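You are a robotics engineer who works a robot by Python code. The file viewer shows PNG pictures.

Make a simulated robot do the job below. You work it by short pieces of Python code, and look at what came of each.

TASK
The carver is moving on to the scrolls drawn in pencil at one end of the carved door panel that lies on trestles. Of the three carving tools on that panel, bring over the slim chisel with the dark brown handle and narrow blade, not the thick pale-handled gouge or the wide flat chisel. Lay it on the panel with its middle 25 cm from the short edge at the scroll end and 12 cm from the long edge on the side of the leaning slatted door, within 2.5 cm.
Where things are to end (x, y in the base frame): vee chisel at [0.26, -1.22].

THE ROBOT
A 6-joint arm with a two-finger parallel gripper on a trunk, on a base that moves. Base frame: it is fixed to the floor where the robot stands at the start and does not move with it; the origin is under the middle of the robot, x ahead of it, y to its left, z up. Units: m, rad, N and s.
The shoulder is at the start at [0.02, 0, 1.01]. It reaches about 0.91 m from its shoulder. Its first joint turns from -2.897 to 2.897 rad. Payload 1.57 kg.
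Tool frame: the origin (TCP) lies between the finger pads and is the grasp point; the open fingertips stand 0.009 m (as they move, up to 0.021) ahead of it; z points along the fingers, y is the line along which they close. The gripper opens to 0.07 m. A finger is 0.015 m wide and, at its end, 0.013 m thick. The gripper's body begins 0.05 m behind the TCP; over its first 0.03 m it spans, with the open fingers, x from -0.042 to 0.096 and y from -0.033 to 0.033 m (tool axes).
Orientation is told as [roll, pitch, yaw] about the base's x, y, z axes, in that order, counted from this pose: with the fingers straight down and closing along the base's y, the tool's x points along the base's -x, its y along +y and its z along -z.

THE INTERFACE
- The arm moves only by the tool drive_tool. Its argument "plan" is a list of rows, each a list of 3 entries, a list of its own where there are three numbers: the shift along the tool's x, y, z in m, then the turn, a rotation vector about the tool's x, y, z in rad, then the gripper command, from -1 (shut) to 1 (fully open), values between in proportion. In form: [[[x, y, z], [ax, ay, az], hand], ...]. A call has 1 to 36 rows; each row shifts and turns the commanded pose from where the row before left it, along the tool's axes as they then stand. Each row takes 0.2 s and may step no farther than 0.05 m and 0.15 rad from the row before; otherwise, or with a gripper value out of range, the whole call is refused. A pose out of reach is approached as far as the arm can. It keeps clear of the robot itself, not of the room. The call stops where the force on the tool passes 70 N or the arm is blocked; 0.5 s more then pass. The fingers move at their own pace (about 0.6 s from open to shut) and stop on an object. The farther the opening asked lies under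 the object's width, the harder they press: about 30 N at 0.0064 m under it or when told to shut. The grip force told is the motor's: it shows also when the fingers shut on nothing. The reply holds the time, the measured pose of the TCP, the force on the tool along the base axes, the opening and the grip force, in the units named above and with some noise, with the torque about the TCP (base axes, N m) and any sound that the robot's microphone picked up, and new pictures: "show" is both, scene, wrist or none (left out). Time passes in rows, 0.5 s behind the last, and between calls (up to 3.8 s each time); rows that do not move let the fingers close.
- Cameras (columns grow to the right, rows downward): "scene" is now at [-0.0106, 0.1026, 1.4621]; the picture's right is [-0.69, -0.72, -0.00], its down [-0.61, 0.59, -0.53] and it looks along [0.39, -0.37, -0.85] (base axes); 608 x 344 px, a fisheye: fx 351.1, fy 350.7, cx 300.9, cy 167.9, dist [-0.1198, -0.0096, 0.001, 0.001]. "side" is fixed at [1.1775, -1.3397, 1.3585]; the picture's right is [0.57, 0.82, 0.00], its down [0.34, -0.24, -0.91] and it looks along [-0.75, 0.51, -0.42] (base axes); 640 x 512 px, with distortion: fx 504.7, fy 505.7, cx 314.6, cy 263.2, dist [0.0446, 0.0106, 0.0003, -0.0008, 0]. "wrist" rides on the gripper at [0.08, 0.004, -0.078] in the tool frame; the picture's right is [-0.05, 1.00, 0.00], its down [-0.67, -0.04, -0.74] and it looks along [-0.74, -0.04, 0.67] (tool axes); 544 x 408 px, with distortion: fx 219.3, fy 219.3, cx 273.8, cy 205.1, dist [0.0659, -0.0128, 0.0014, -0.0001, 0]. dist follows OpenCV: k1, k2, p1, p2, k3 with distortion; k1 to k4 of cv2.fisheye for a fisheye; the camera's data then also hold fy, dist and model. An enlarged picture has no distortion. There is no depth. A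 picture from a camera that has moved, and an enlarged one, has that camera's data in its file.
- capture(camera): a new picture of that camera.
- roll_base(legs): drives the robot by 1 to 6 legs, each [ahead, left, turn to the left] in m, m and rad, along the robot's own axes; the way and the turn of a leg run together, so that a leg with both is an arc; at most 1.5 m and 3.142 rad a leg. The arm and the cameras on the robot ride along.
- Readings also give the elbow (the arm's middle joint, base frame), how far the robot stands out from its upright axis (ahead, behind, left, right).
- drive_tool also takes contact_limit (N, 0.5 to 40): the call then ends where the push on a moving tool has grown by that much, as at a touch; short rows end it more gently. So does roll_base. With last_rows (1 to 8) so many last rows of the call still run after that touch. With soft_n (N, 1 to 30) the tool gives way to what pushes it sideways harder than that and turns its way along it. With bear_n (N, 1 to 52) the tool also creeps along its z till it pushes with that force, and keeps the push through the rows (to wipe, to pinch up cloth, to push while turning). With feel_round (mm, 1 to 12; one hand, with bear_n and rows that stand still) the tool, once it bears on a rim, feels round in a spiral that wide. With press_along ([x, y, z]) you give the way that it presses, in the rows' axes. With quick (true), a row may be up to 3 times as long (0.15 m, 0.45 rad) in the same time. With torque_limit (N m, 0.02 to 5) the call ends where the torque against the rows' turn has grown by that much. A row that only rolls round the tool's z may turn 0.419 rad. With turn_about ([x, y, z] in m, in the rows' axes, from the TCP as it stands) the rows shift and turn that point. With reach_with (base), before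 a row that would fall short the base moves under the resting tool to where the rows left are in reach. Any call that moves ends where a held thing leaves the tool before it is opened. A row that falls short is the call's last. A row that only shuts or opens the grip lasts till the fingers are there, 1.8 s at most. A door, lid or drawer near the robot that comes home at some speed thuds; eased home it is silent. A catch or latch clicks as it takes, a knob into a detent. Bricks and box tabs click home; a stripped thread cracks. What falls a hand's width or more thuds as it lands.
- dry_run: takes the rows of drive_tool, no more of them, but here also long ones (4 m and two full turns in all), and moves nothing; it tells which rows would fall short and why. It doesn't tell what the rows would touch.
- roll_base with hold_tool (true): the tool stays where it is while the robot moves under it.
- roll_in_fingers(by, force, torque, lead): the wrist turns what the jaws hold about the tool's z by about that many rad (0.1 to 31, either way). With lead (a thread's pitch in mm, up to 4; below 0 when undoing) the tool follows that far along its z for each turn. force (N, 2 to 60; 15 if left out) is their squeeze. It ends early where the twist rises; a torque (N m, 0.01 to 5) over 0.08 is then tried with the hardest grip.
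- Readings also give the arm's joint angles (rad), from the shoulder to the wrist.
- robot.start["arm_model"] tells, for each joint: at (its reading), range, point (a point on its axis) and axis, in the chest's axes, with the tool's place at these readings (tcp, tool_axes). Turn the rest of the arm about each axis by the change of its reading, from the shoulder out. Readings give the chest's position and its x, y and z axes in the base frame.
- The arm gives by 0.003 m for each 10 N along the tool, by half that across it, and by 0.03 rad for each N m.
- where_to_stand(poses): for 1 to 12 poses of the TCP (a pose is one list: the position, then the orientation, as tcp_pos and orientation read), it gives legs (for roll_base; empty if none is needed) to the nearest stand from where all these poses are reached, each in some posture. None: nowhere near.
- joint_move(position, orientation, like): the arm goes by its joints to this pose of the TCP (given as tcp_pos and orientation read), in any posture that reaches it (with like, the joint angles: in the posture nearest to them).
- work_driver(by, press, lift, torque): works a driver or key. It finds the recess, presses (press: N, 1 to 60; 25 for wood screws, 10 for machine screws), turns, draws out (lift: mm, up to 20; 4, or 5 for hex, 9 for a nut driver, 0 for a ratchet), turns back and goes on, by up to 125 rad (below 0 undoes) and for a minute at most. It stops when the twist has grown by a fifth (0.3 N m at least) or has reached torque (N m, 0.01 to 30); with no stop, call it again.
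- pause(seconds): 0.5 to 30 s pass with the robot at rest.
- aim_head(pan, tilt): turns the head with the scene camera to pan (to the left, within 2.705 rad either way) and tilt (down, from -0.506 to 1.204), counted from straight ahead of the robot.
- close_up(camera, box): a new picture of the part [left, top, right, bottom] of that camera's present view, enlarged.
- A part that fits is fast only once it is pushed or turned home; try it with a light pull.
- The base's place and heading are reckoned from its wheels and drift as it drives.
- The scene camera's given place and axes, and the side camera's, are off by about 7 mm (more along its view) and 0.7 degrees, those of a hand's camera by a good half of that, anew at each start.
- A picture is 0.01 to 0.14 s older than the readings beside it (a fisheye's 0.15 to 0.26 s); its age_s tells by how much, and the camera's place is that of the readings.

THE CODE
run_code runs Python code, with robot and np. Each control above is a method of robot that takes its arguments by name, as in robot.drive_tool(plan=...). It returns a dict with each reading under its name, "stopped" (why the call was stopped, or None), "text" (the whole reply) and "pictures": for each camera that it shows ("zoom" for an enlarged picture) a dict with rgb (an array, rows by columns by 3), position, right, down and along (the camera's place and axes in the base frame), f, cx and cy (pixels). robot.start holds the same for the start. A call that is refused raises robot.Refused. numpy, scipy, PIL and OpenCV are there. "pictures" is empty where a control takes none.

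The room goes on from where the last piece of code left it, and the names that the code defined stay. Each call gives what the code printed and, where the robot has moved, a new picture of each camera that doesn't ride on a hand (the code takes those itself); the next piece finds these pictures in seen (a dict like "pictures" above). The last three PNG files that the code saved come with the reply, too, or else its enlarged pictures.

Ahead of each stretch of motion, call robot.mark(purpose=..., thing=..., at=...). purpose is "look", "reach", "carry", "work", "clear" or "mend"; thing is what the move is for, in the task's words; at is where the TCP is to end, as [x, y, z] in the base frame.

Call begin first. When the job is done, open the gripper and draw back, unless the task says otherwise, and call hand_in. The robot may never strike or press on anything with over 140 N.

Request:
begin()

```text
The code runs in /workdir/runs/start0.
clock: 0.0
tcp_pos: [0.2146, -0.3611, 1.0359]
orientation: [0.001, -0.001, 0.0]
contact_force: [0.1, -0.4, 0.5]
torque: [0.01, 0.03, 0.01]
finger_gap: 0.0695
grasp_force: 0.0
joint angles: [1.07, 0.113, 0.0, 1.957, -0.002, 1.072, -1.07]
elbow: [0.061, -0.0693, 1.3677]
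robot x, y, heading: [0.0027, 0.002, -0.002]
stands out: [0.345, 0.347, 0.315, 0.417]
chest position: [-0.0035, -0.0004, 1.0095]
chest axes: [[1.0, 0.0, 0.0024], [0.0, 1.0, 0.0005], [-0.0024, -0.0005, 1.0]]
head pan, tilt: [-0.761, 1.012]
at 0 s; pictures: scene, side
```

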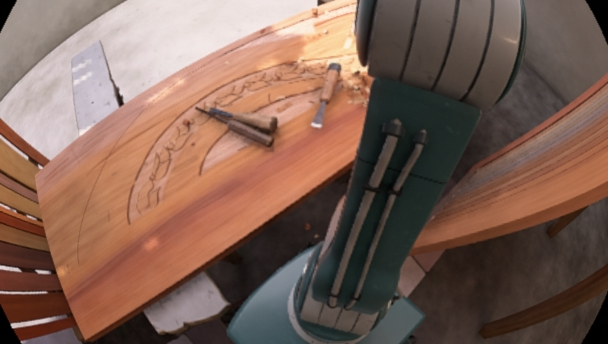

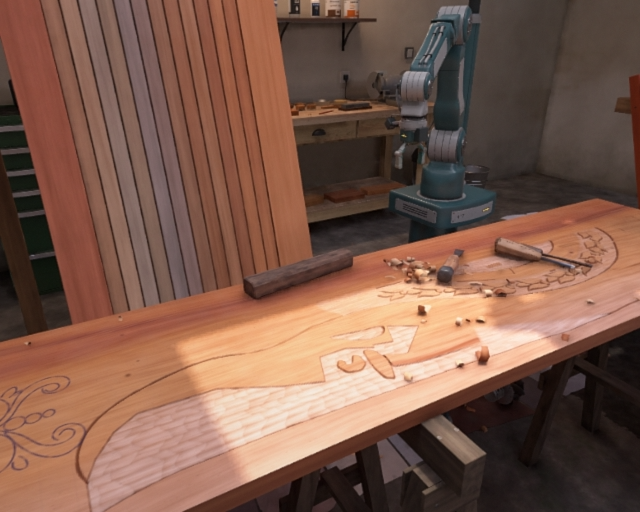

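```python
from PIL import Image
import cv2
S=robot.start
print(S.keys())
print(S['text'])
print(S['arm_model'])
for k,p in S['pictures'].items():
    print(k,{a:b for a,b in p.items() if a!='rgb'})
z1=robot.close_up(camera='scene',box=[180,70,300,170])
z2=robot.close_up(camera='side',box=[480,215,610,305])
z3=robot.close_up(camera='scene',box=[170,30,380,180])
for i,z in enumerate([z1,z2,z3]):
    p=z['pictures']['zoom']; print({a:b for a,b in p.items() if a!='rgb'}, p['rgb'].shape)
    Image.fromarray(p['rgb']).save(f'z{i}.png')
```

```text
dict_keys(['stopped', 'text', 'clock', 'tcp_pos', 'orientation', 'contact_force', 'torque', 'finger_gap', 'grasp_force', 'joint angles', 'elbow', 'robot x, y, heading', 'stands out', 'chest position', 'chest axes', 'head pan, tilt', 'pictures', 'arm_model'])
clock: 0.0
tcp_pos: [0.2146, -0.3611, 1.0359]
orientation: [0.001, -0.001, 0.0]
contact_force: [0.1, -0.4, 0.5]
torque: [0.01, 0.03, 0.01]
finger_gap: 0.0695
grasp_force: 0.0
joint angles: [1.07, 0.113, 0.0, 1.957, -0.002, 1.072, -1.07]
elbow: [0.061, -0.0693, 1.3677]
robot x, y, heading: [0.0027, 0.002, -0.002]
stands out: [0.345, 0.347, 0.315, 0.417]
chest position: [-0.0035, -0.0004, 1.0095]
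chest axes: [[1.0, 0.0, 0.0024], [0.0, 1.0, 0.0005], [-0.0024, -0.0005, 1.0]]
head pan, tilt: [-0.761, 1.012]
{'at': [1.07041, 0.1138, 0.0, 1.95669, -0.00157, 1.07181, -1.06971], 'range': [[-2.86234, 2.86234], [-1.46608, 2.05949], [0.0, 0.0], [0.03491, 2.56563], [-2.86234, 2.86234], [-2.00713, 2.00713], [-3.00197, 3.00197]], 'point': [[0.0221, 0.0004, -0.1672], [0.0225, 0.0005, 0.0003], [0.0286, -0.0103, 0.1083], [0.0612, -0.0686, 0.3558], [0.1181, -0.1728, 0.3342], [0.2203, -0.3602, 0.2174], [0.22, -0.3602, 0.1474]], 'axis': [[-0.0024, -0.0005, -1.0], [0.8774, 0.4798, -0.0024], [0.0, 0.0, 0.0], [0.8774, 0.4798, -0.0024], [0.4199, -0.7703, -0.4798], [0.877, 0.4804, -0.0037], [-0.0039, -0.0005, -1.0]], 'slides': [False, False, False, False, False, False, False], 'tcp': [0.2195, -0.3603, 0.0263], 'tool_axes': [[-1.0, 0.0, 0.0039], [0.0, 1.0, -0.0005], [-0.0039, -0.0005, -1.0]]}
scene {'position': array([-0.0106,  0.1026,  1.4621]), 'right': array([-0.69  , -0.7238, -0.002 ]), 'down': array([-0.6126,  0.5855, -0.5309]), 'along': array([ 0.3854, -0.3651, -0.8475]), 'f': 351.1, 'cx': 300.9, 'cy': 167.9, 'fy': 350.7, 'dist': array([-0.1198, -0.0096,  0.001 ,  0.001 ]), 'model': 'fisheye', 'age_s': 0.215}
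wrist {'position': array([ 0.1349, -0.3566,  1.1141]), 'right': array([ 0.053 ,  0.9986, -0.001 ]), 'down': array([ 0.6656, -0.0346,  0.7455]), 'along': array([ 0.7445, -0.0402, -0.6665]), 'f': 219.3, 'cx': 273.8, 'cy': 205.1, 'fy': 219.3, 'dist': array([ 0.0659, -0.0128,  0.0014, -0.0001,  0.    ]), 'model': 'radial', 'age_s': 0.043}
side {'position': array([ 1.1775, -1.3397,  1.3585]), 'right': array([0.5655, 0.8248, 0.    ]), 'down': array([ 0.3437, -0.2356, -0.909 ]), 'along': array([-0.7498,  0.514 , -0.4167]), 'f': 504.7, 'cx': 314.6, 'cy': 263.2, 'fy': 505.7, 'dist': array([ 0.0446,  0.0106,  0.0003, -0.0008,  0.    ]), 'model': 'radial', 'age_s': 0.064}
{'position': array([-0.0106,  0.1026,  1.4621]), 'right': array([-0.69  , -0.7238, -0.002 ]), 'down': array([-0.6126,  0.5855, -0.5309]), 'along': array([ 0.3854, -0.3651, -0.8475]), 'f': 1612.4, 'cx': 612.1, 'cy': 547.0, 'age_s': 0.215} (608, 608, 3)
{'position': array([ 1.1775, -1.3397,  1.3585]), 'right': array([0.5655, 0.8248, 0.    ]), 'down': array([ 0.3437, -0.2356, -0.909 ]), 'along': array([-0.7498,  0.514 , -0.4167]), 'f': 2554.8, 'cx': -833.7, 'cy': 272.1, 'age_s': 0.064} (512, 640, 3)
{'position': array([-0.0106,  0.1026,  1.4621]), 'right': array([-0.69  , -0.7238, -0.002 ]), 'down': array([-0.6126,  0.5855, -0.5309]), 'along': array([ 0.3854, -0.3651, -0.8475]), 'f': 887.7, 'cx': 386.1, 'cy': 491.0, 'age_s': 0.215} (608, 608, 3)
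at 0 s; pictures: z0.png, z1.png, z2.png
```

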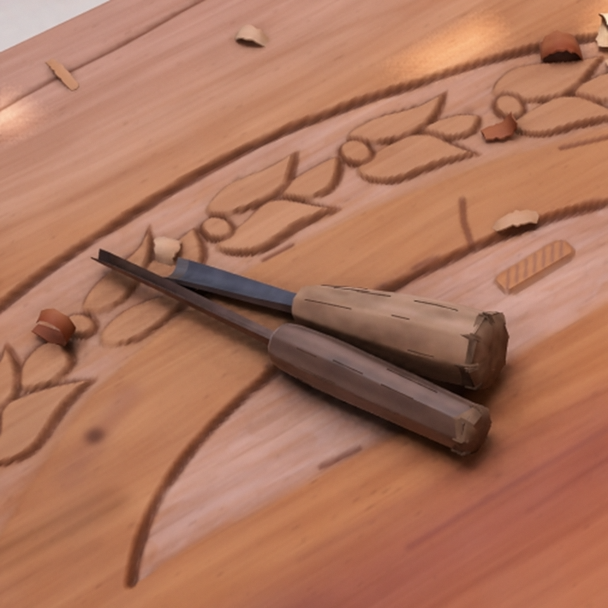

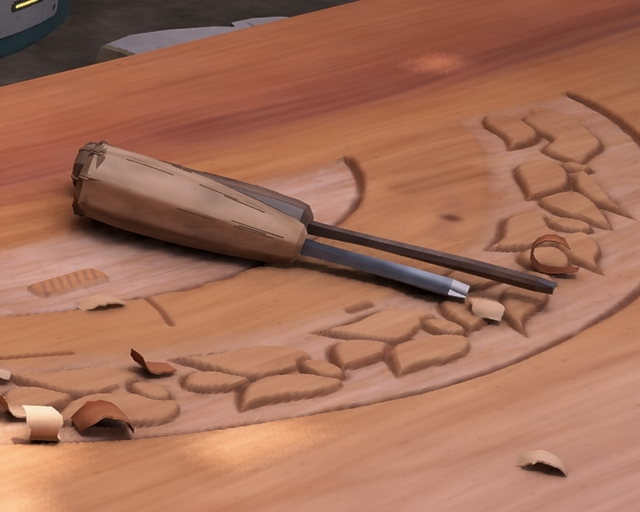

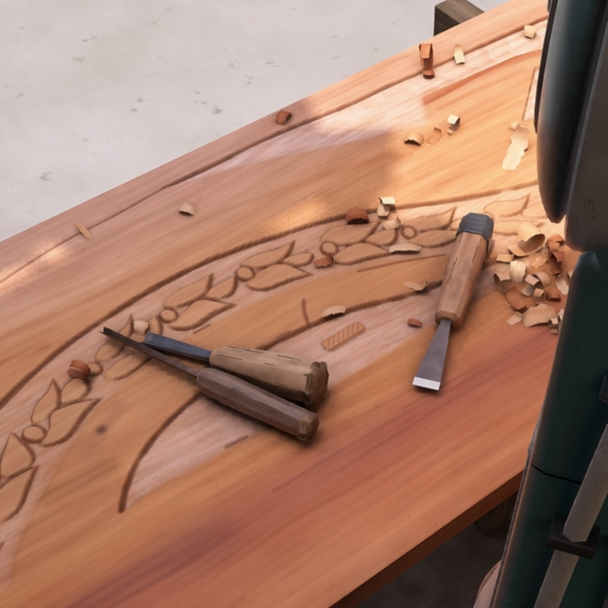

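```python
def ray(p,u,v):
    fy=p.get('fy',p['f'])
    K=np.array([[p['f'],0,p['cx']],[0,fy,p['cy']],[0,0,1.]])
    pt=np.array([[[u,v]]],float)
    if 'dist' in p and p.get('model')=='fisheye':
        x,y=cv2.fisheye.undistortPoints(pt,K,np.array(p['dist'],float))[0,0]
    elif 'dist' in p:
        x,y=cv2.undistortPoints(pt,K,np.array(p['dist'],float))[0,0]
    else:
        x,y=(u-p['cx'])/p['f'],(v-p['cy'])/fy
    d=x*np.array(p['right'])+y*np.array(p['down'])+np.array(p['along'])
    return np.array(p['position']),d/np.linalg.norm(d)
def proj(p,X):
    X=np.atleast_2d(np.array(X,float))-p['position']
    C=np.stack([X@p['right'],X@p['down'],X@p['along']],1)
    fy=p.get('fy',p['f'])
    K=np.array([[p['f'],0,p['cx']],[0,fy,p['cy']],[0,0,1.]])
    if 'dist' in p and p.get('model')=='fisheye':
        return cv2.fisheye.projectPoints(C[None],np.zeros(3),np.zeros(3),K,np.array(p['dist'],float))[0][0]
    d=np.array(p['dist'],float) if 'dist' in p else np.zeros(5)
    return cv2.projectPoints(C,np.zeros(3),np.zeros(3),K,d)[0][:,0]
def tri(*rs):
    A=np.zeros((3,3));b=np.zeros(3)
    for o,d in rs:
        M=np.eye(3)-np.outer(d,d);A+=M;b+=M@o
    X=np.linalg.solve(A,b)
    return X,[round(float(np.linalg.norm(np.cross(X-o,d))),4) for o,d in rs]
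def onz(p,u,v,z):
    o,d=ray(p,u,v);return o+d*(z-o[2])/d[2]
np.set_printoptions(precision=4,suppress=True)
A=z1['pictures']['zoom'];B=z2['pictures']['zoom'];C=z3['pictures']['zoom']
for n,a,b in [('vee tip',(97,257),(555,287)),('gouge tip',(176,270),(467,290)),('vee neck',(272,338),(310,226)),('gouge neck',(295,302),(303,248)),('groove end',(132,584),(348,158)),('knot',(95,435),(451,217)),('hatch',(535,265),(68,283)),('gouge butt',(490,350),(85,180)),('chip',(250,36),(541,462)),('chip2',(516,220),(100,304))]:
    print(n,*tri(ray(A,*a),ray(B,*b)))
Image.fromarray(S['pictures']['wrist']['rgb']).resize((1088,816)).save('w.png')
Image.fromarray(S['pictures']['side']['rgb']).resize((1280,1024),Image.LANCZOS).save('s.png')
Image.fromarray(S['pictures']['scene']['rgb']).resize((1216,688),Image.LANCZOS).save('c.png')
```

```text
vee tip [ 0.609  -0.103   0.8141] [0.0018, 0.0018]
gouge tip [ 0.5787 -0.1301  0.8077] [0.0026, 0.0026]
vee neck [ 0.496  -0.1368  0.816 ] [0.0001, 0.0001]
gouge neck [ 0.5086 -0.1611  0.814 ] [0.0002, 0.0002]
groove end [ 0.433  -0.0016  0.8025] [0.0007, 0.0007]
knot [ 0.5175 -0.038   0.8044] [0.0009, 0.0009]
hatch [ 0.4503 -0.2758  0.8016] [0.001, 0.001]
gouge butt [ 0.4049 -0.207   0.8276] [0.0001, 0.0001]
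chip [ 0.6992 -0.2714  0.8074] [0.0012, 0.0012]
chip2 [ 0.4797 -0.2888  0.8045] [0.0007, 0.0007]
at 0 s; pictures: w.png, s.png, c.png
```

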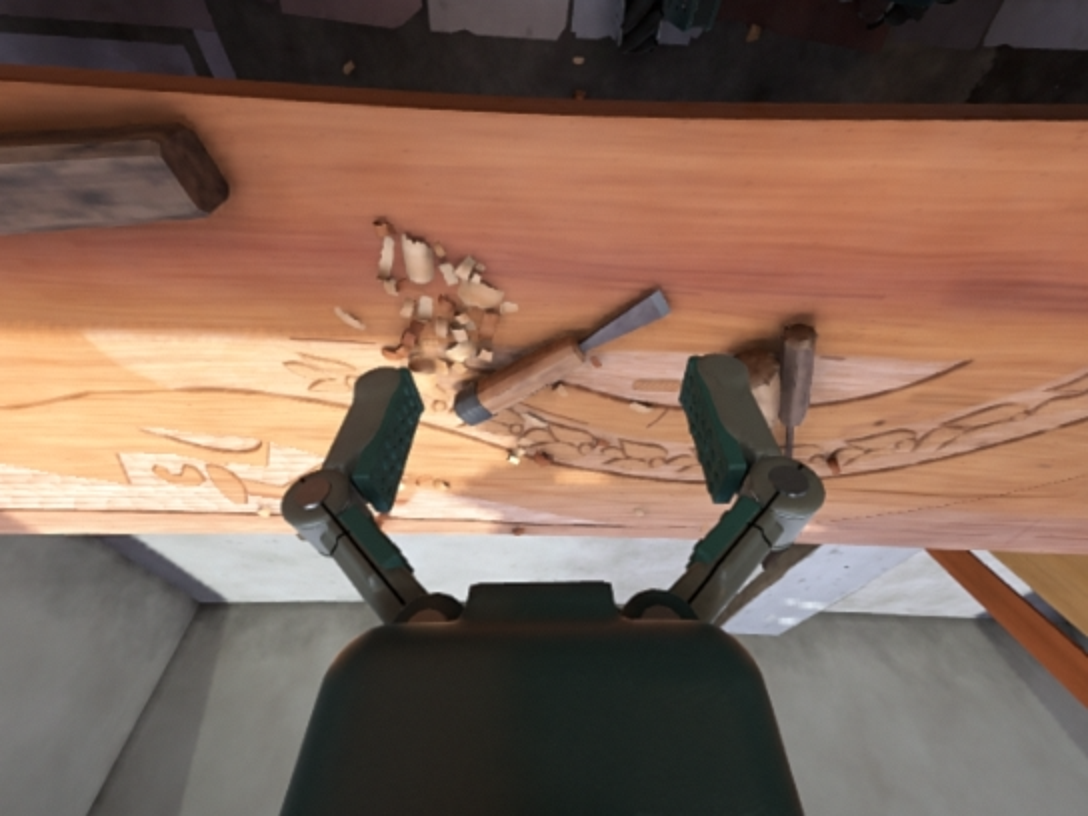

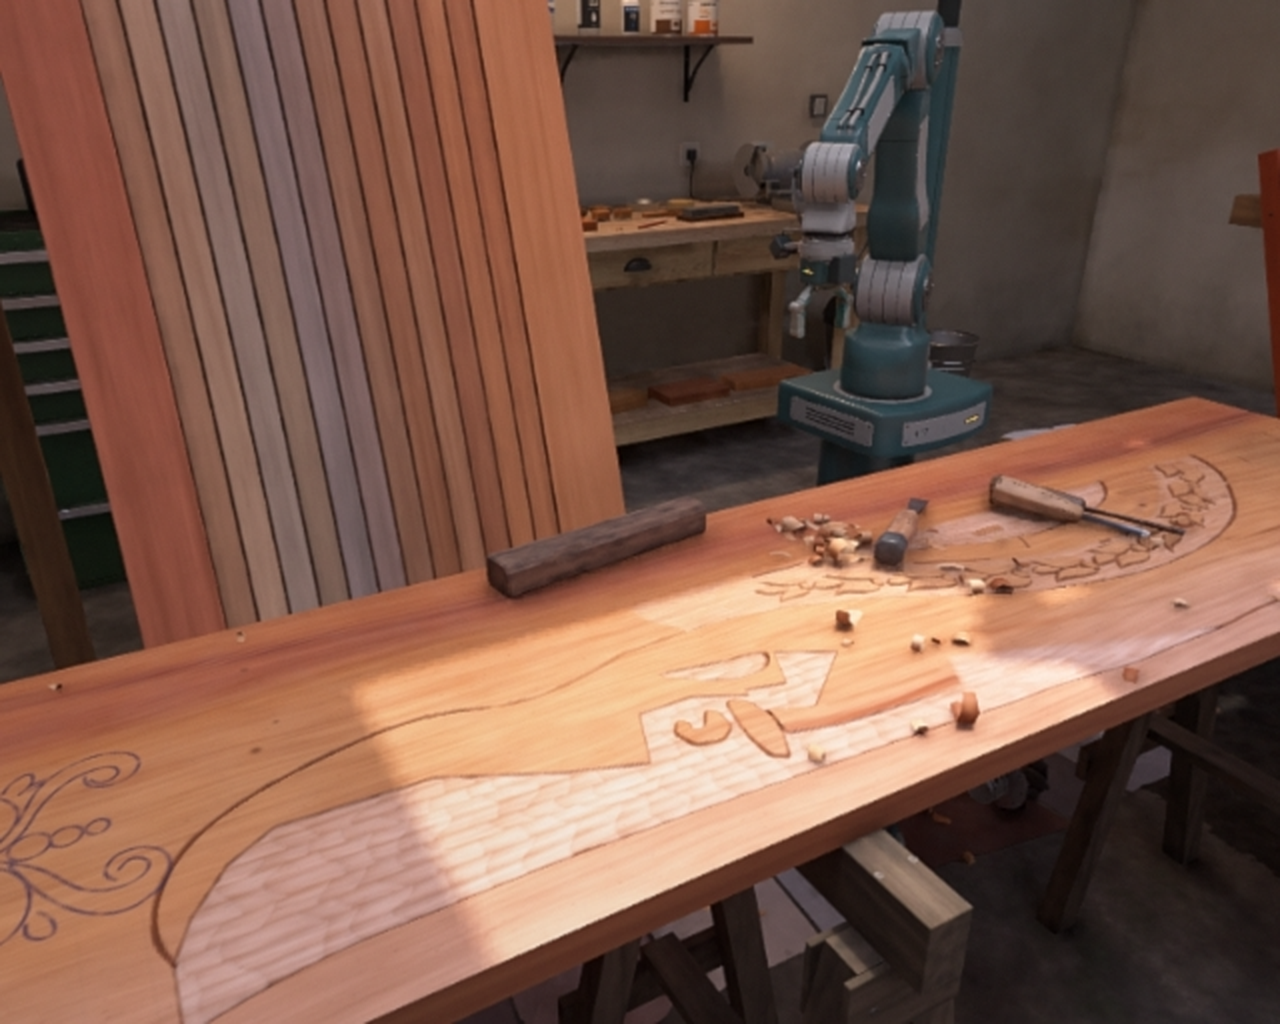

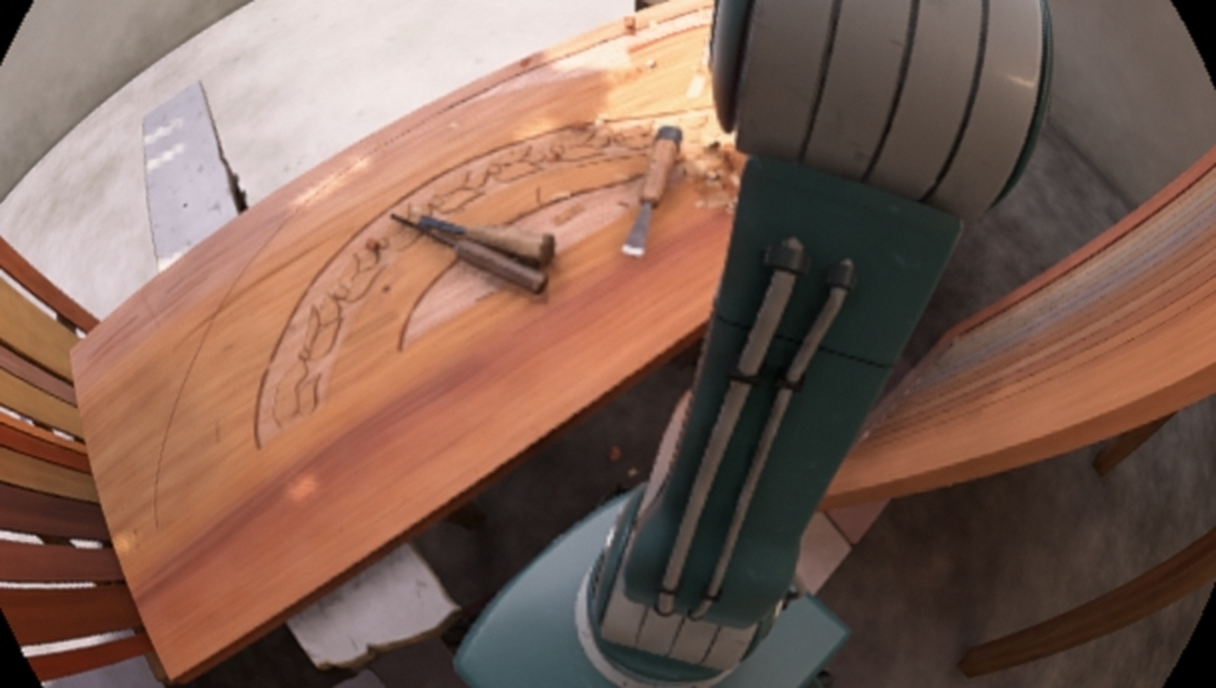

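```python
sc=S['pictures']['scene'];sd=S['pictures']['side'];wr=S['pictures']['wrist']
ZT=0.802
print('side near edge',[onz(sd,u/2,v/2,ZT) for u,v in [(0,684),(300,612),(800,490),(1196,397),(1279,422)]])
print('side far edge',[onz(sd,u/2,v/2,ZT) for u,v in [(370,1022),(800,828),(1279,628)]])
print('scene',[onz(sc,u/2,v/2,ZT) for u,v in [(168,680),(450,505),(700,325),(72,352),(250,208),(630,5)]])
print('wrist',[onz(wr,u/2,v/2,ZT) for u,v in [(5,82),(544,113),(1080,120),(5,534),(544,535),(1080,556)]])
def topview(p,z,xr,yr,res=0.004):
    xs=np.arange(xr[1],xr[0],-res);ys=np.arange(yr[1],yr[0],-res)
    X,Y=np.meshgrid(xs,ys,indexing='ij')
    P=np.stack([X.ravel(),Y.ravel(),np.full(X.size,z)],1)
    uv=proj(p,P)
    Cc=(P-p['position']);cosang=Cc@p['along']/np.linalg.norm(Cc,axis=1)
    uv[cosang<0.35]=-10
    im=cv2.remap(p['rgb'],uv[:,0].reshape(X.shape).astype(np.float32),uv[:,1].reshape(X.shape).astype(np.float32),cv2.INTER_LINEAR)
    return im
def grid(im,xr,yr,res,step):
    im=im.copy()
    for x in np.arange(np.ceil(xr[0]/step)*step,xr[1],step):
        r=int(round((xr[1]-x)/res));cv2.line(im,(0,r),(im.shape[1],r),(0,255,255),1);cv2.putText(im,f'x{x:.2f}',(2,r-2),0,0.4,(255,255,0))
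    for y in np.arange(np.ceil(yr[0]/step)*step,yr[1],step):
        c=int(round((yr[1]-y)/res));cv2.line(im,(c,0),(c,im.shape[0]),(0,255,255),1);cv2.putText(im,f'y{y:.2f}',(c+2,12),0,0.4,(255,255,0))
    return im
xr=(-0.2,1.0);yr=(-1.7,0.7)
Image.fromarray(grid(topview(sd,ZT,xr,yr,0.002),xr,yr,0.002,0.2)).save('t.png')
for pose in [[0.26,-1.22,0.82,0,0,0],[0.26,-1.22,0.82,0,0,1.57],[0.44,-0.155,0.82,0,0,0.3]]:
    print(robot.where_to_stand(poses=[pose])['text'])
```

```text
side near edge [array([ 0.1328, -1.3653,  0.802 ]), array([ 0.1572, -1.0838,  0.802 ]), array([ 0.2115, -0.3805,  0.802 ]), array([0.2929, 0.504 , 0.802 ]), array([0.4449, 0.4768, 0.802 ])]
side far edge [array([ 0.7047, -1.215 ,  0.802 ]), array([ 0.7294, -0.867 ,  0.802 ]), array([ 0.7833, -0.227 ,  0.802 ])]
scene [array([0.2958, 0.4992, 0.802 ]), array([0.2495, 0.0675, 0.802 ]), array([ 0.2234, -0.2719,  0.802 ]), array([0.8403, 0.4378, 0.802 ]), array([0.8131, 0.0413, 0.802 ]), array([ 0.7785, -0.7202,  0.802 ])]
wrist [array([ 0.1925, -0.6631,  0.802 ]), array([ 0.2166, -0.3634,  0.802 ]), array([ 0.2433, -0.0493,  0.802 ]), array([ 0.7048, -1.1574,  0.802 ]), array([ 0.7734, -0.3964,  0.802 ]), array([0.8571, 0.4184, 0.802 ])]
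legs: [[0.9, -1.125, 0.0], [0.0, 0.0, -1.047]]
legs: [[0.9, -1.125, 0.0], [0.0, 0.0, -1.047]]
legs: []
at 0 s; pictures: scene, side, t.png
```

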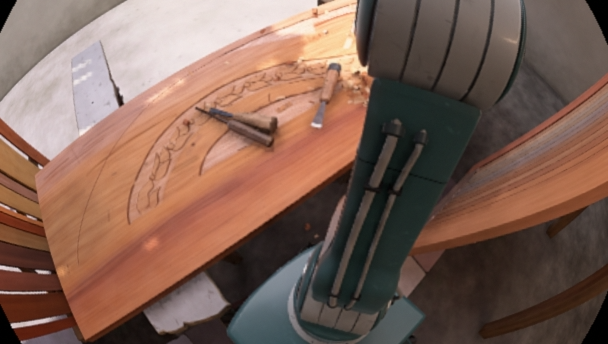

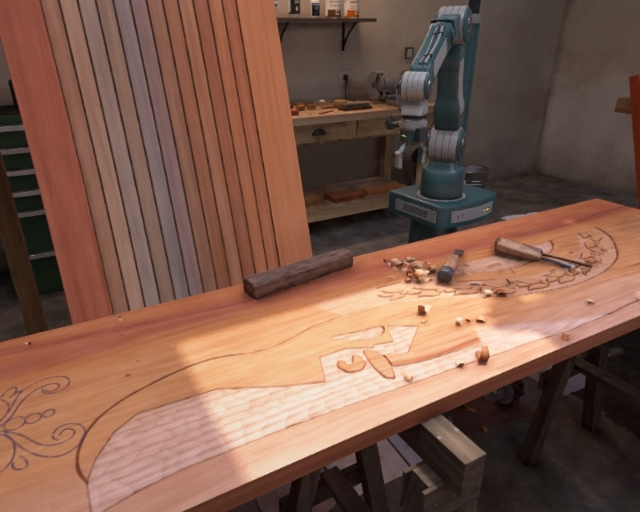

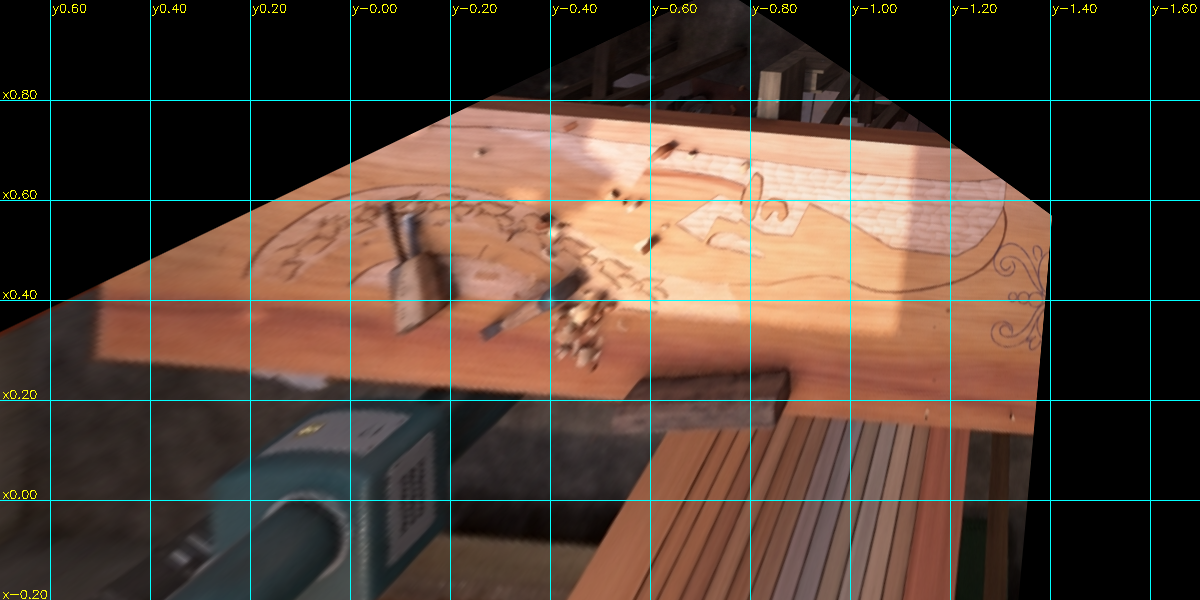

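```python
robot.mark(purpose='look',thing='way round the leaning slatted door',at=S['tcp_pos'])
h1=robot.aim_head(pan=-2.2,tilt=0.72)
H1=h1['pictures']['scene']
print({a:b for a,b in H1.items() if a!='rgb'})
def big(p,name,s=2,g=0.7):
    im=(255*(p['rgb']/255.)**g).astype(np.uint8)
    Image.fromarray(im).resize((im.shape[1]*s,im.shape[0]*s),Image.LANCZOS).save(name)
H1=robot.capture(camera='scene')['pictures']['scene']
big(H1,'h1.png')
xr=(-2.6,1.0);yr=(-3.0,1.2)
t=topview(H1,0,xr,yr,0.004);t=(255*(t/255.)**0.7).astype(np.uint8)
Image.fromarray(grid(t,xr,yr,0.004,0.5)).save('t.png')
```

```text
{'position': array([-0.117 ,  0.0803,  1.4859]), 'right': array([-0.8071,  0.5904, -0.0017]), 'down': array([ 0.3914,  0.5329, -0.7503]), 'along': array([-0.442 , -0.6062, -0.6611]), 'f': 351.1, 'cx': 300.9, 'cy': 167.9, 'fy': 350.7, 'dist': array([-0.1198, -0.0096,  0.001 ,  0.001 ]), 'model': 'fisheye', 'age_s': 0.211}
at 2 s; pictures: scene, side, h1.png, t.png
```

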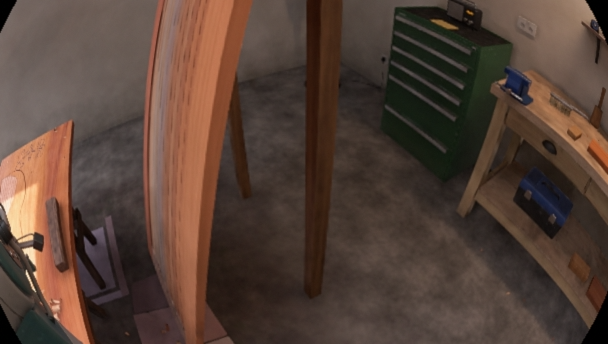

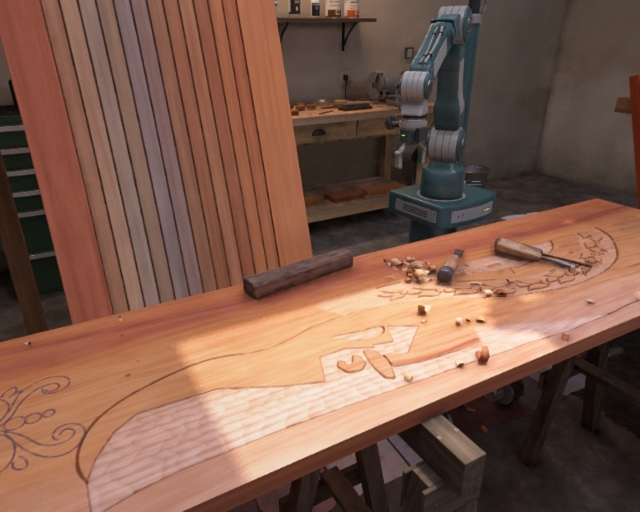

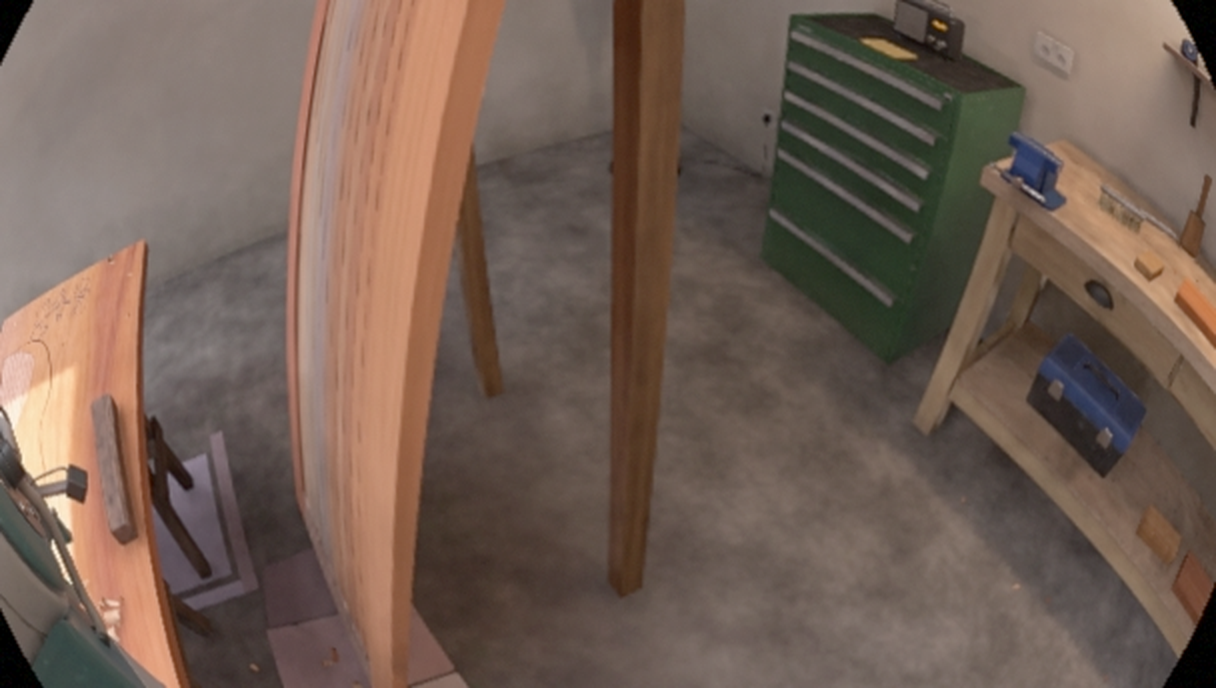

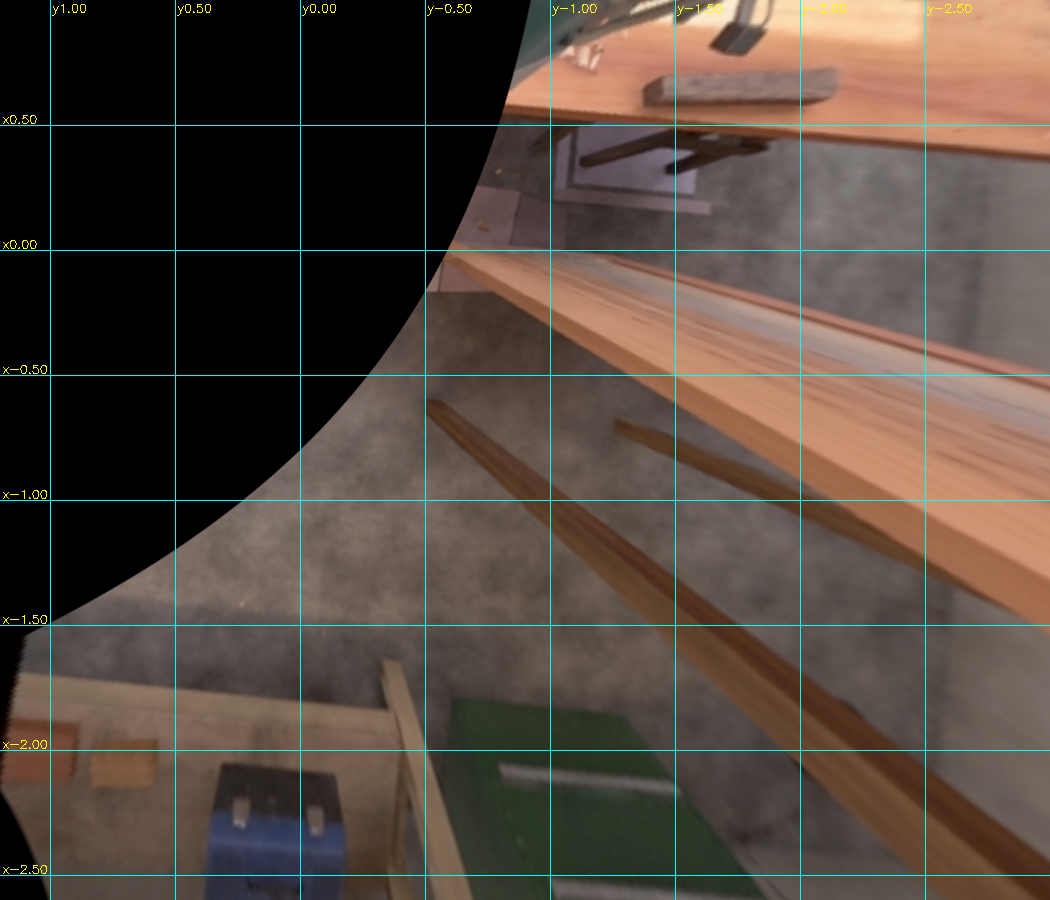

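```python
W0=robot.close_up(camera='wrist',box=[340,150,450,240])['pictures']['zoom']
Image.fromarray(W0['rgb']).resize((W0['rgb'].shape[1]*2,W0['rgb'].shape[0]*2),Image.LANCZOS).save('w.png')
E1=robot.close_up(camera='scene',box=[0,100,130,230])['pictures']['zoom']
Image.fromarray(E1['rgb']).save('e1.png')
xr=(0.33,0.65);yr=(-0.28,-0.04)
ims=[grid(topview(p,0.818,xr,yr,0.0005),xr,yr,0.0005,0.05) for p in (A,B,W0)]
Image.fromarray(np.hstack(ims)).save('t.png')
for n,(u,v,z) in {'prop1':(625,595,0),'prop1b':(642,585,0),'prop2':(495,396,0),'benchleg':(927,432,0),'benchleg b':(914,422,0),'cab1':(890,362,0),'cab2':(763,256,0),'wall':(290,232,0),'wall2':(480,163,0),'panel corner':(143,241,0.802),'bench top .9':(984,168,0.9),'bench top2 .9':(1215,372,0.9),'door far':(303,510,0)}.items():
    print(n,onz(H1,u/2,v/2,z))
```

```text
prop1 [-0.6072 -0.5014 -0.    ]
prop1b [-0.6566 -0.4995  0.    ]
prop2 [-0.697  -1.2516  0.    ]
benchleg [-1.6498 -0.3324  0.    ]
benchleg b [-1.6481 -0.3884  0.    ]
cab1 [-1.8044 -0.609   0.    ]
cab2 [-1.8762 -1.2903  0.    ]
wall [-0.4119 -2.6548  0.    ]
wall2 [-1.3764 -2.6198  0.    ]
panel corner [ 0.1053 -1.4706  0.802 ]
bench top .9 [-1.5511 -0.4088  0.9   ]
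bench top2 .9 [-1.4518  0.3746  0.9   ]
door far [-0.02   -1.1831 -0.    ]
at 2 s; pictures: w.png, e1.png, t.png
```

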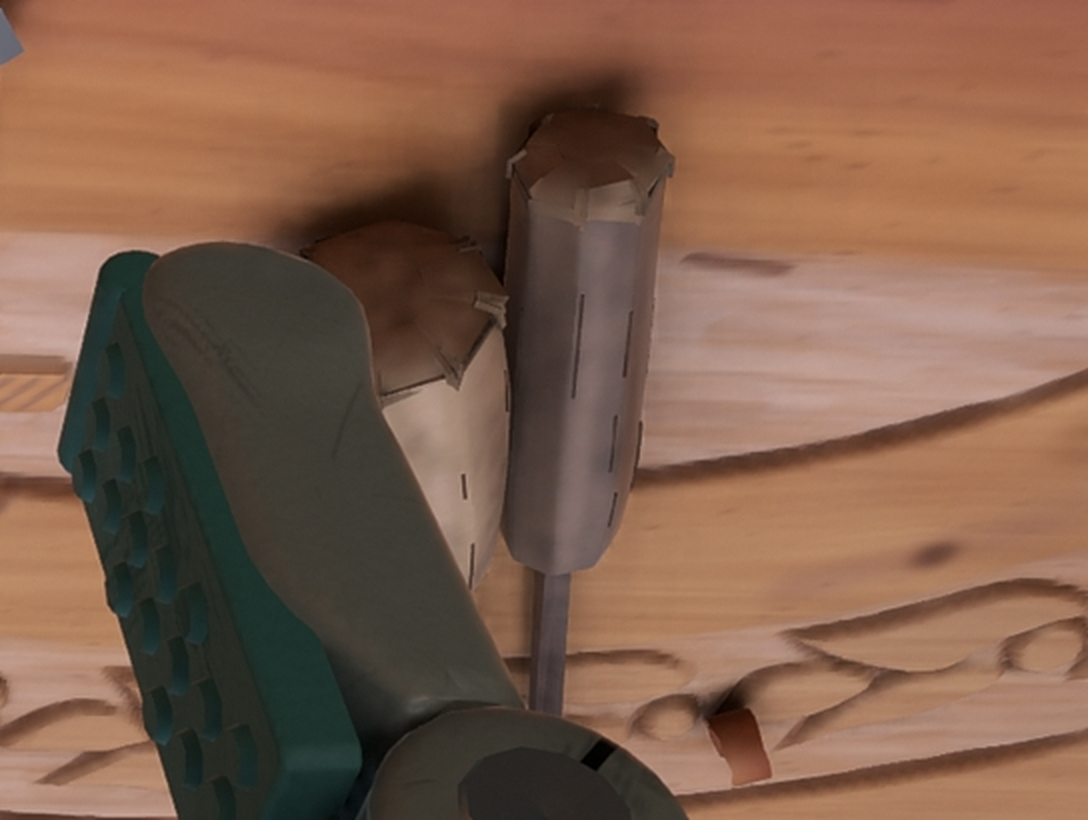

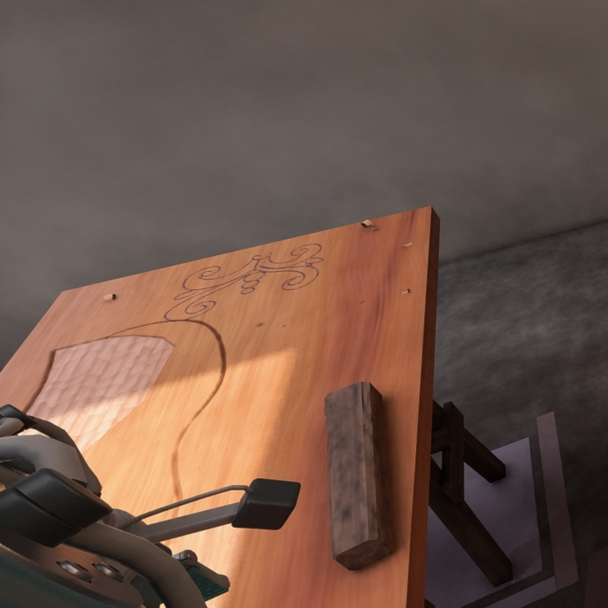

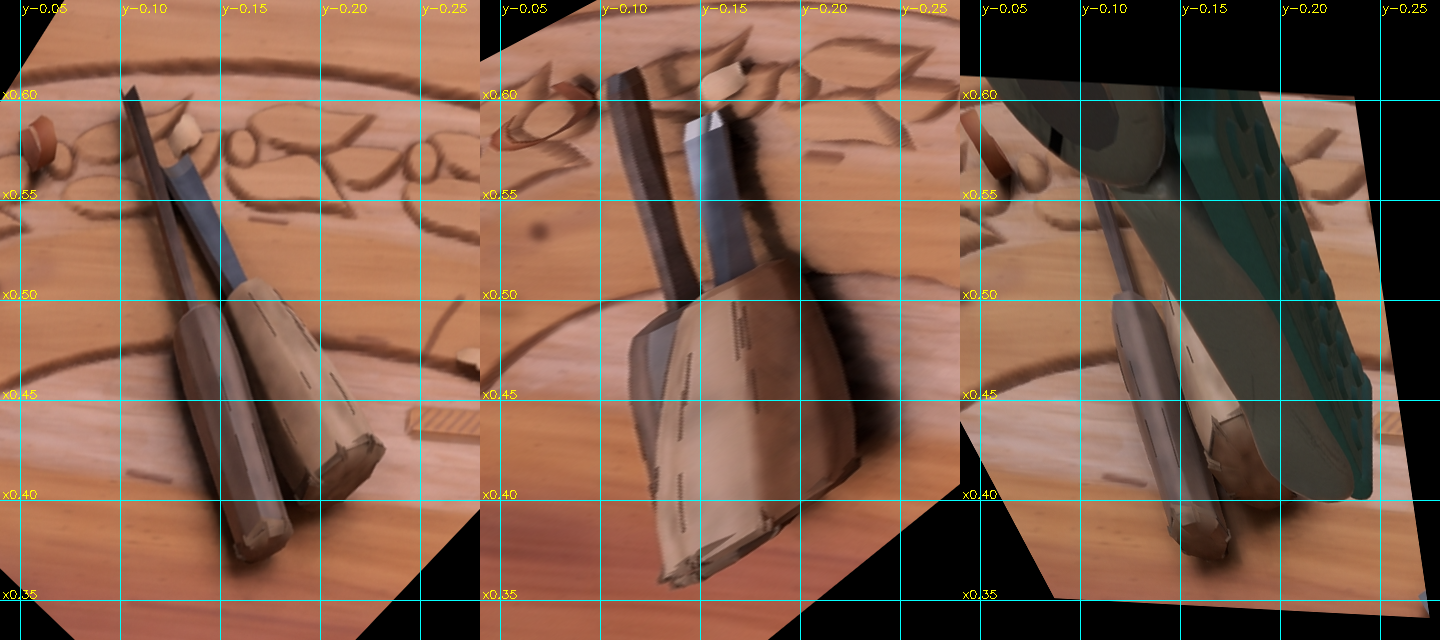

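```python
from scipy.spatial.transform import Rotation as Rot, Slerp
R0=np.diag([-1.,1,-1])
def Rof(o): return Rot.from_euler('xyz',o).as_matrix()@R0
def hand(g): return float(np.clip(g/0.035-1,-1,1))
def rows_from(p,R,poses):
    rows=[]
    for q,Q,h in poses:
        rows.append([(R.T@(q-p)).tolist(),Rot.from_matrix(R.T@Q).as_rotvec().tolist(),float(h)])
        p,R=q,Q
    return rows
def bez(pts,s):
    pts=[np.array(x,float) for x in pts]
    while len(pts)>1: pts=[a*(1-s)+b*s for a,b in zip(pts[:-1],pts[1:])]
    return pts[0]
def path(st,ctrl,o1,h0,h1,n,turn=(0,1)):
    p=np.array(st['tcp_pos'],float);R=Rof(st['orientation'])
    sl=Slerp([0,1],Rot.from_matrix([R,Rof(o1)]))
    ss=np.linspace(0,1,400);P=np.array([bez([p]+list(ctrl),s) for s in ss])
    L=np.r_[0,np.cumsum(np.linalg.norm(np.diff(P,axis=0),axis=1))];L/=L[-1]
    poses=[]
    for i in range(1,n+1):
        t=i/n;s=0.5-0.5*np.cos(np.pi*t)
        q=np.array([np.interp(s,L,P[:,k]) for k in range(3)])
        a=float(np.clip((s-turn[0])/(turn[1]-turn[0]),0,1))
        poses.append((q,sl(a).as_matrix(),h0+(h1-h0)*s))
    return rows_from(p,R,poses)
# free pictures from the start pose, for calibrating the wrist camera
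WF=robot.close_up(camera='wrist',box=[130,130,420,310])['pictures']['zoom']
WS=robot.close_up(camera='wrist',box=[300,130,510,270])['pictures']['zoom']
st0=robot.capture(camera='wrist')
print(st0.keys())
pre=[0.383,-0.164,0.895]
plan=path(h1,[[0.37,-0.18,1.0],pre],[0,0,0.29],1,hand(0.05),11)
print(robot.dry_run(plan=plan)['text'])
robot.mark(purpose='reach',thing='slim chisel with the dark brown handle',at=[0.383,-0.164,0.826])
r1=robot.drive_tool(plan=plan)
print(r1['text'])
W1=robot.capture(camera='wrist')['pictures']['wrist']
W1a=robot.close_up(camera='wrist',box=[190,85,330,190])['pictures']['zoom']
W1b=robot.close_up(camera='wrist',box=[130,80,410,290])['pictures']['zoom']
big(W1,'w1.png',2,1);big(W1a,'w1a.png',2,0.8);big(W1b,'w1b.png',2,0.9)
```

```text
dict_keys(['stopped', 'text', 'taken', 'pictures'])
every row is in reach
clock: 5.1
tcp_pos: [0.3873, -0.1633, 0.8953]
orientation: [-0.001, 0.003, 0.291]
contact_force: [-0.1, -0.2, 0.3]
torque: [0.03, 0.0, -0.01]
finger_gap: 0.0511
grasp_force: 0.1
joint angles: [0.415, 0.319, 0.0, 2.145, -0.005, 0.682, -0.7]
elbow: [0.1556, -0.0616, 1.3441]
joints allow a turn about the tool's z of: [3.665, -2.269]
robot x, y, heading: [0.0027, 0.002, -0.002]
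stands out: [0.446, 0.346, 0.315, 0.315]
chest position: [-0.0025, -0.0007, 1.0101]
chest axes: [[1.0, 0.0, 0.002], [0.0, 1.0, -0.0001], [-0.002, 0.0001, 1.0]]
head pan, tilt: [-2.203, 0.721]
at 5 s; pictures: scene, side, w1.png, w1a.png, w1b.png
```

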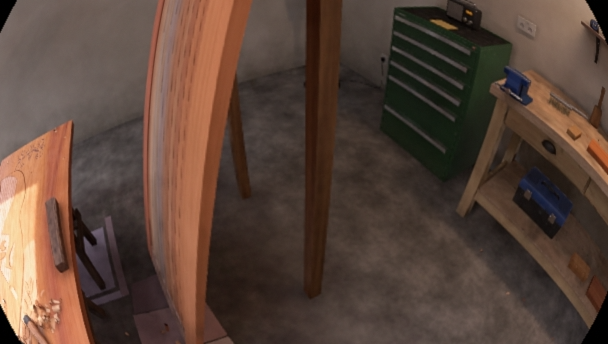

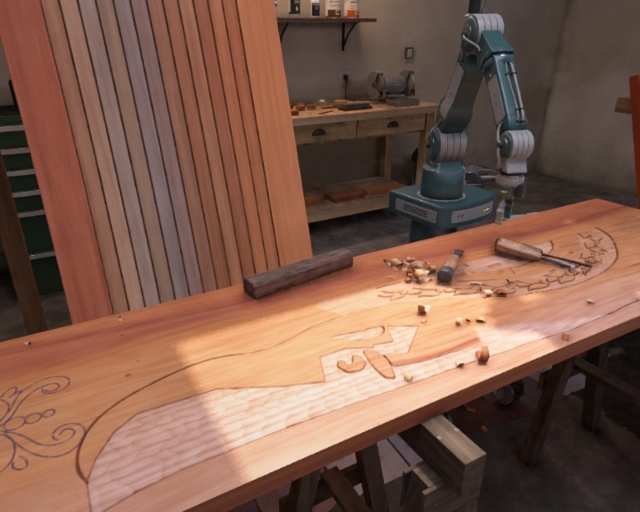

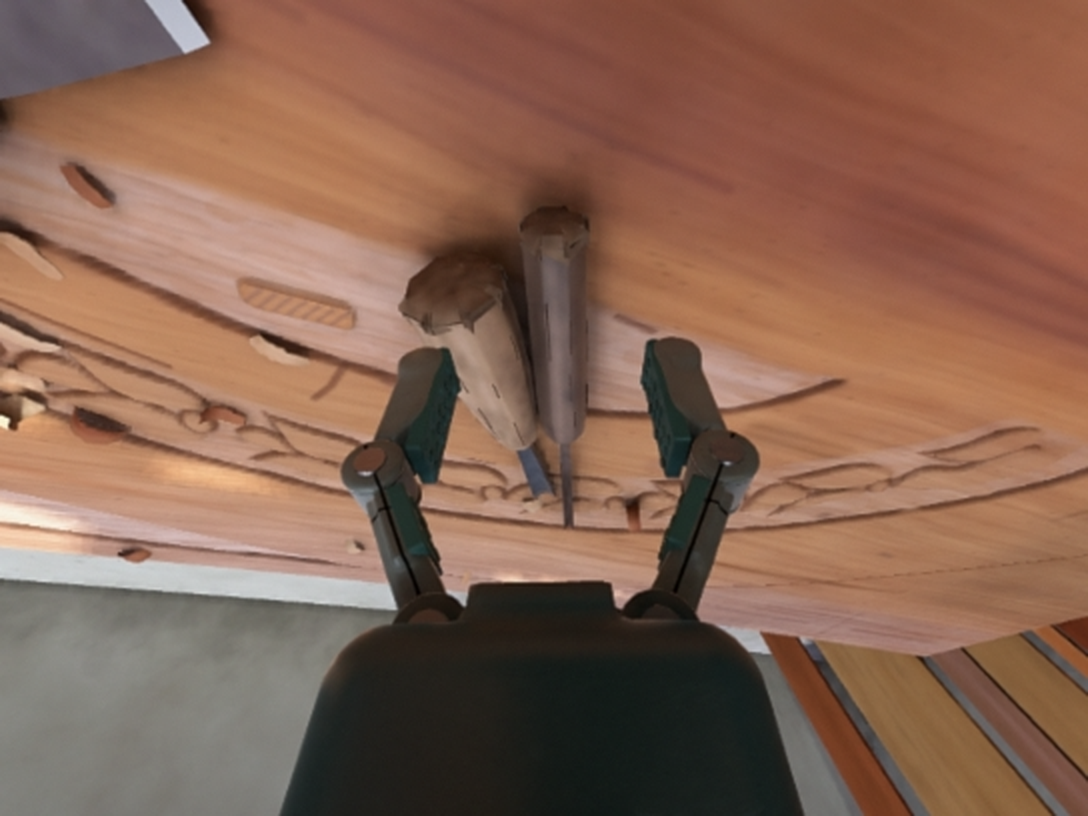

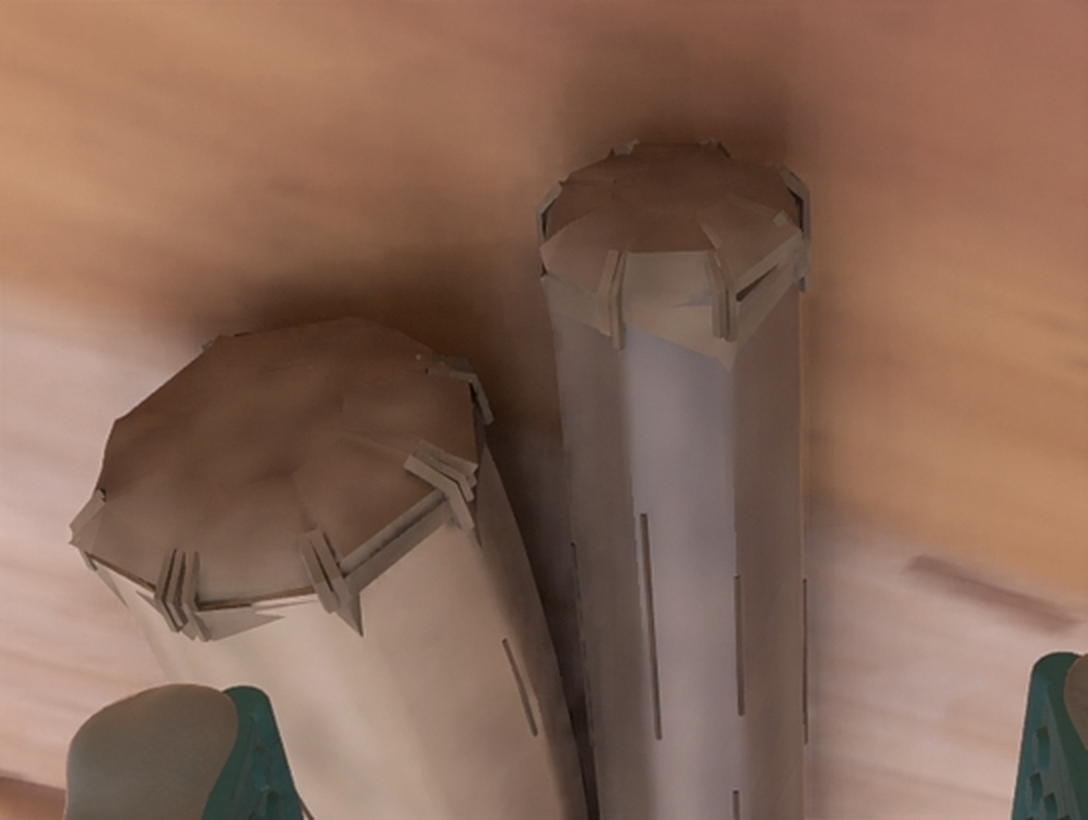

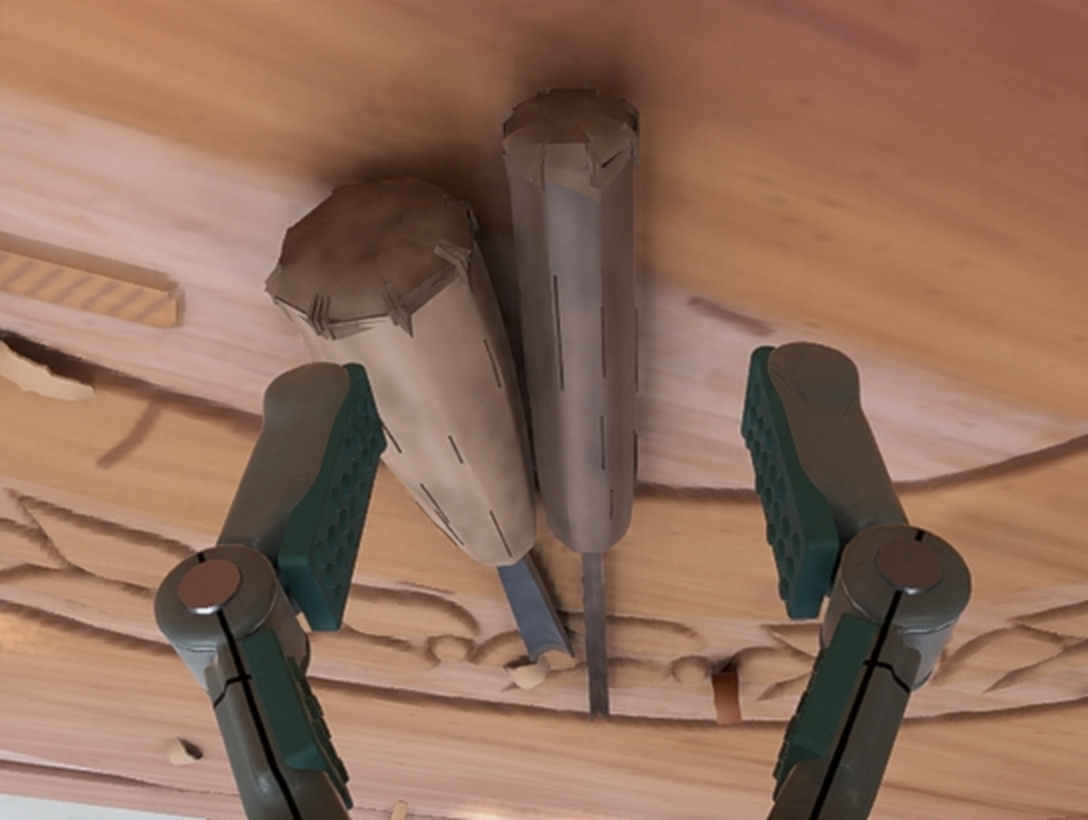

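```python
print(h1['tcp_pos'],h1['orientation'])
B1=robot.close_up(camera='side',box=[470,175,595,275])['pictures']['zoom']
big(B1,'b1.png',2,0.8);big(WS,'ws.png',2,0.9);big(A,'a.png',2,0.9)
```

```text
[0.2145, -0.3611, 1.0363] [0.001, -0.001, 0.0]
at 5 s; pictures: b1.png, ws.png, a.png
```

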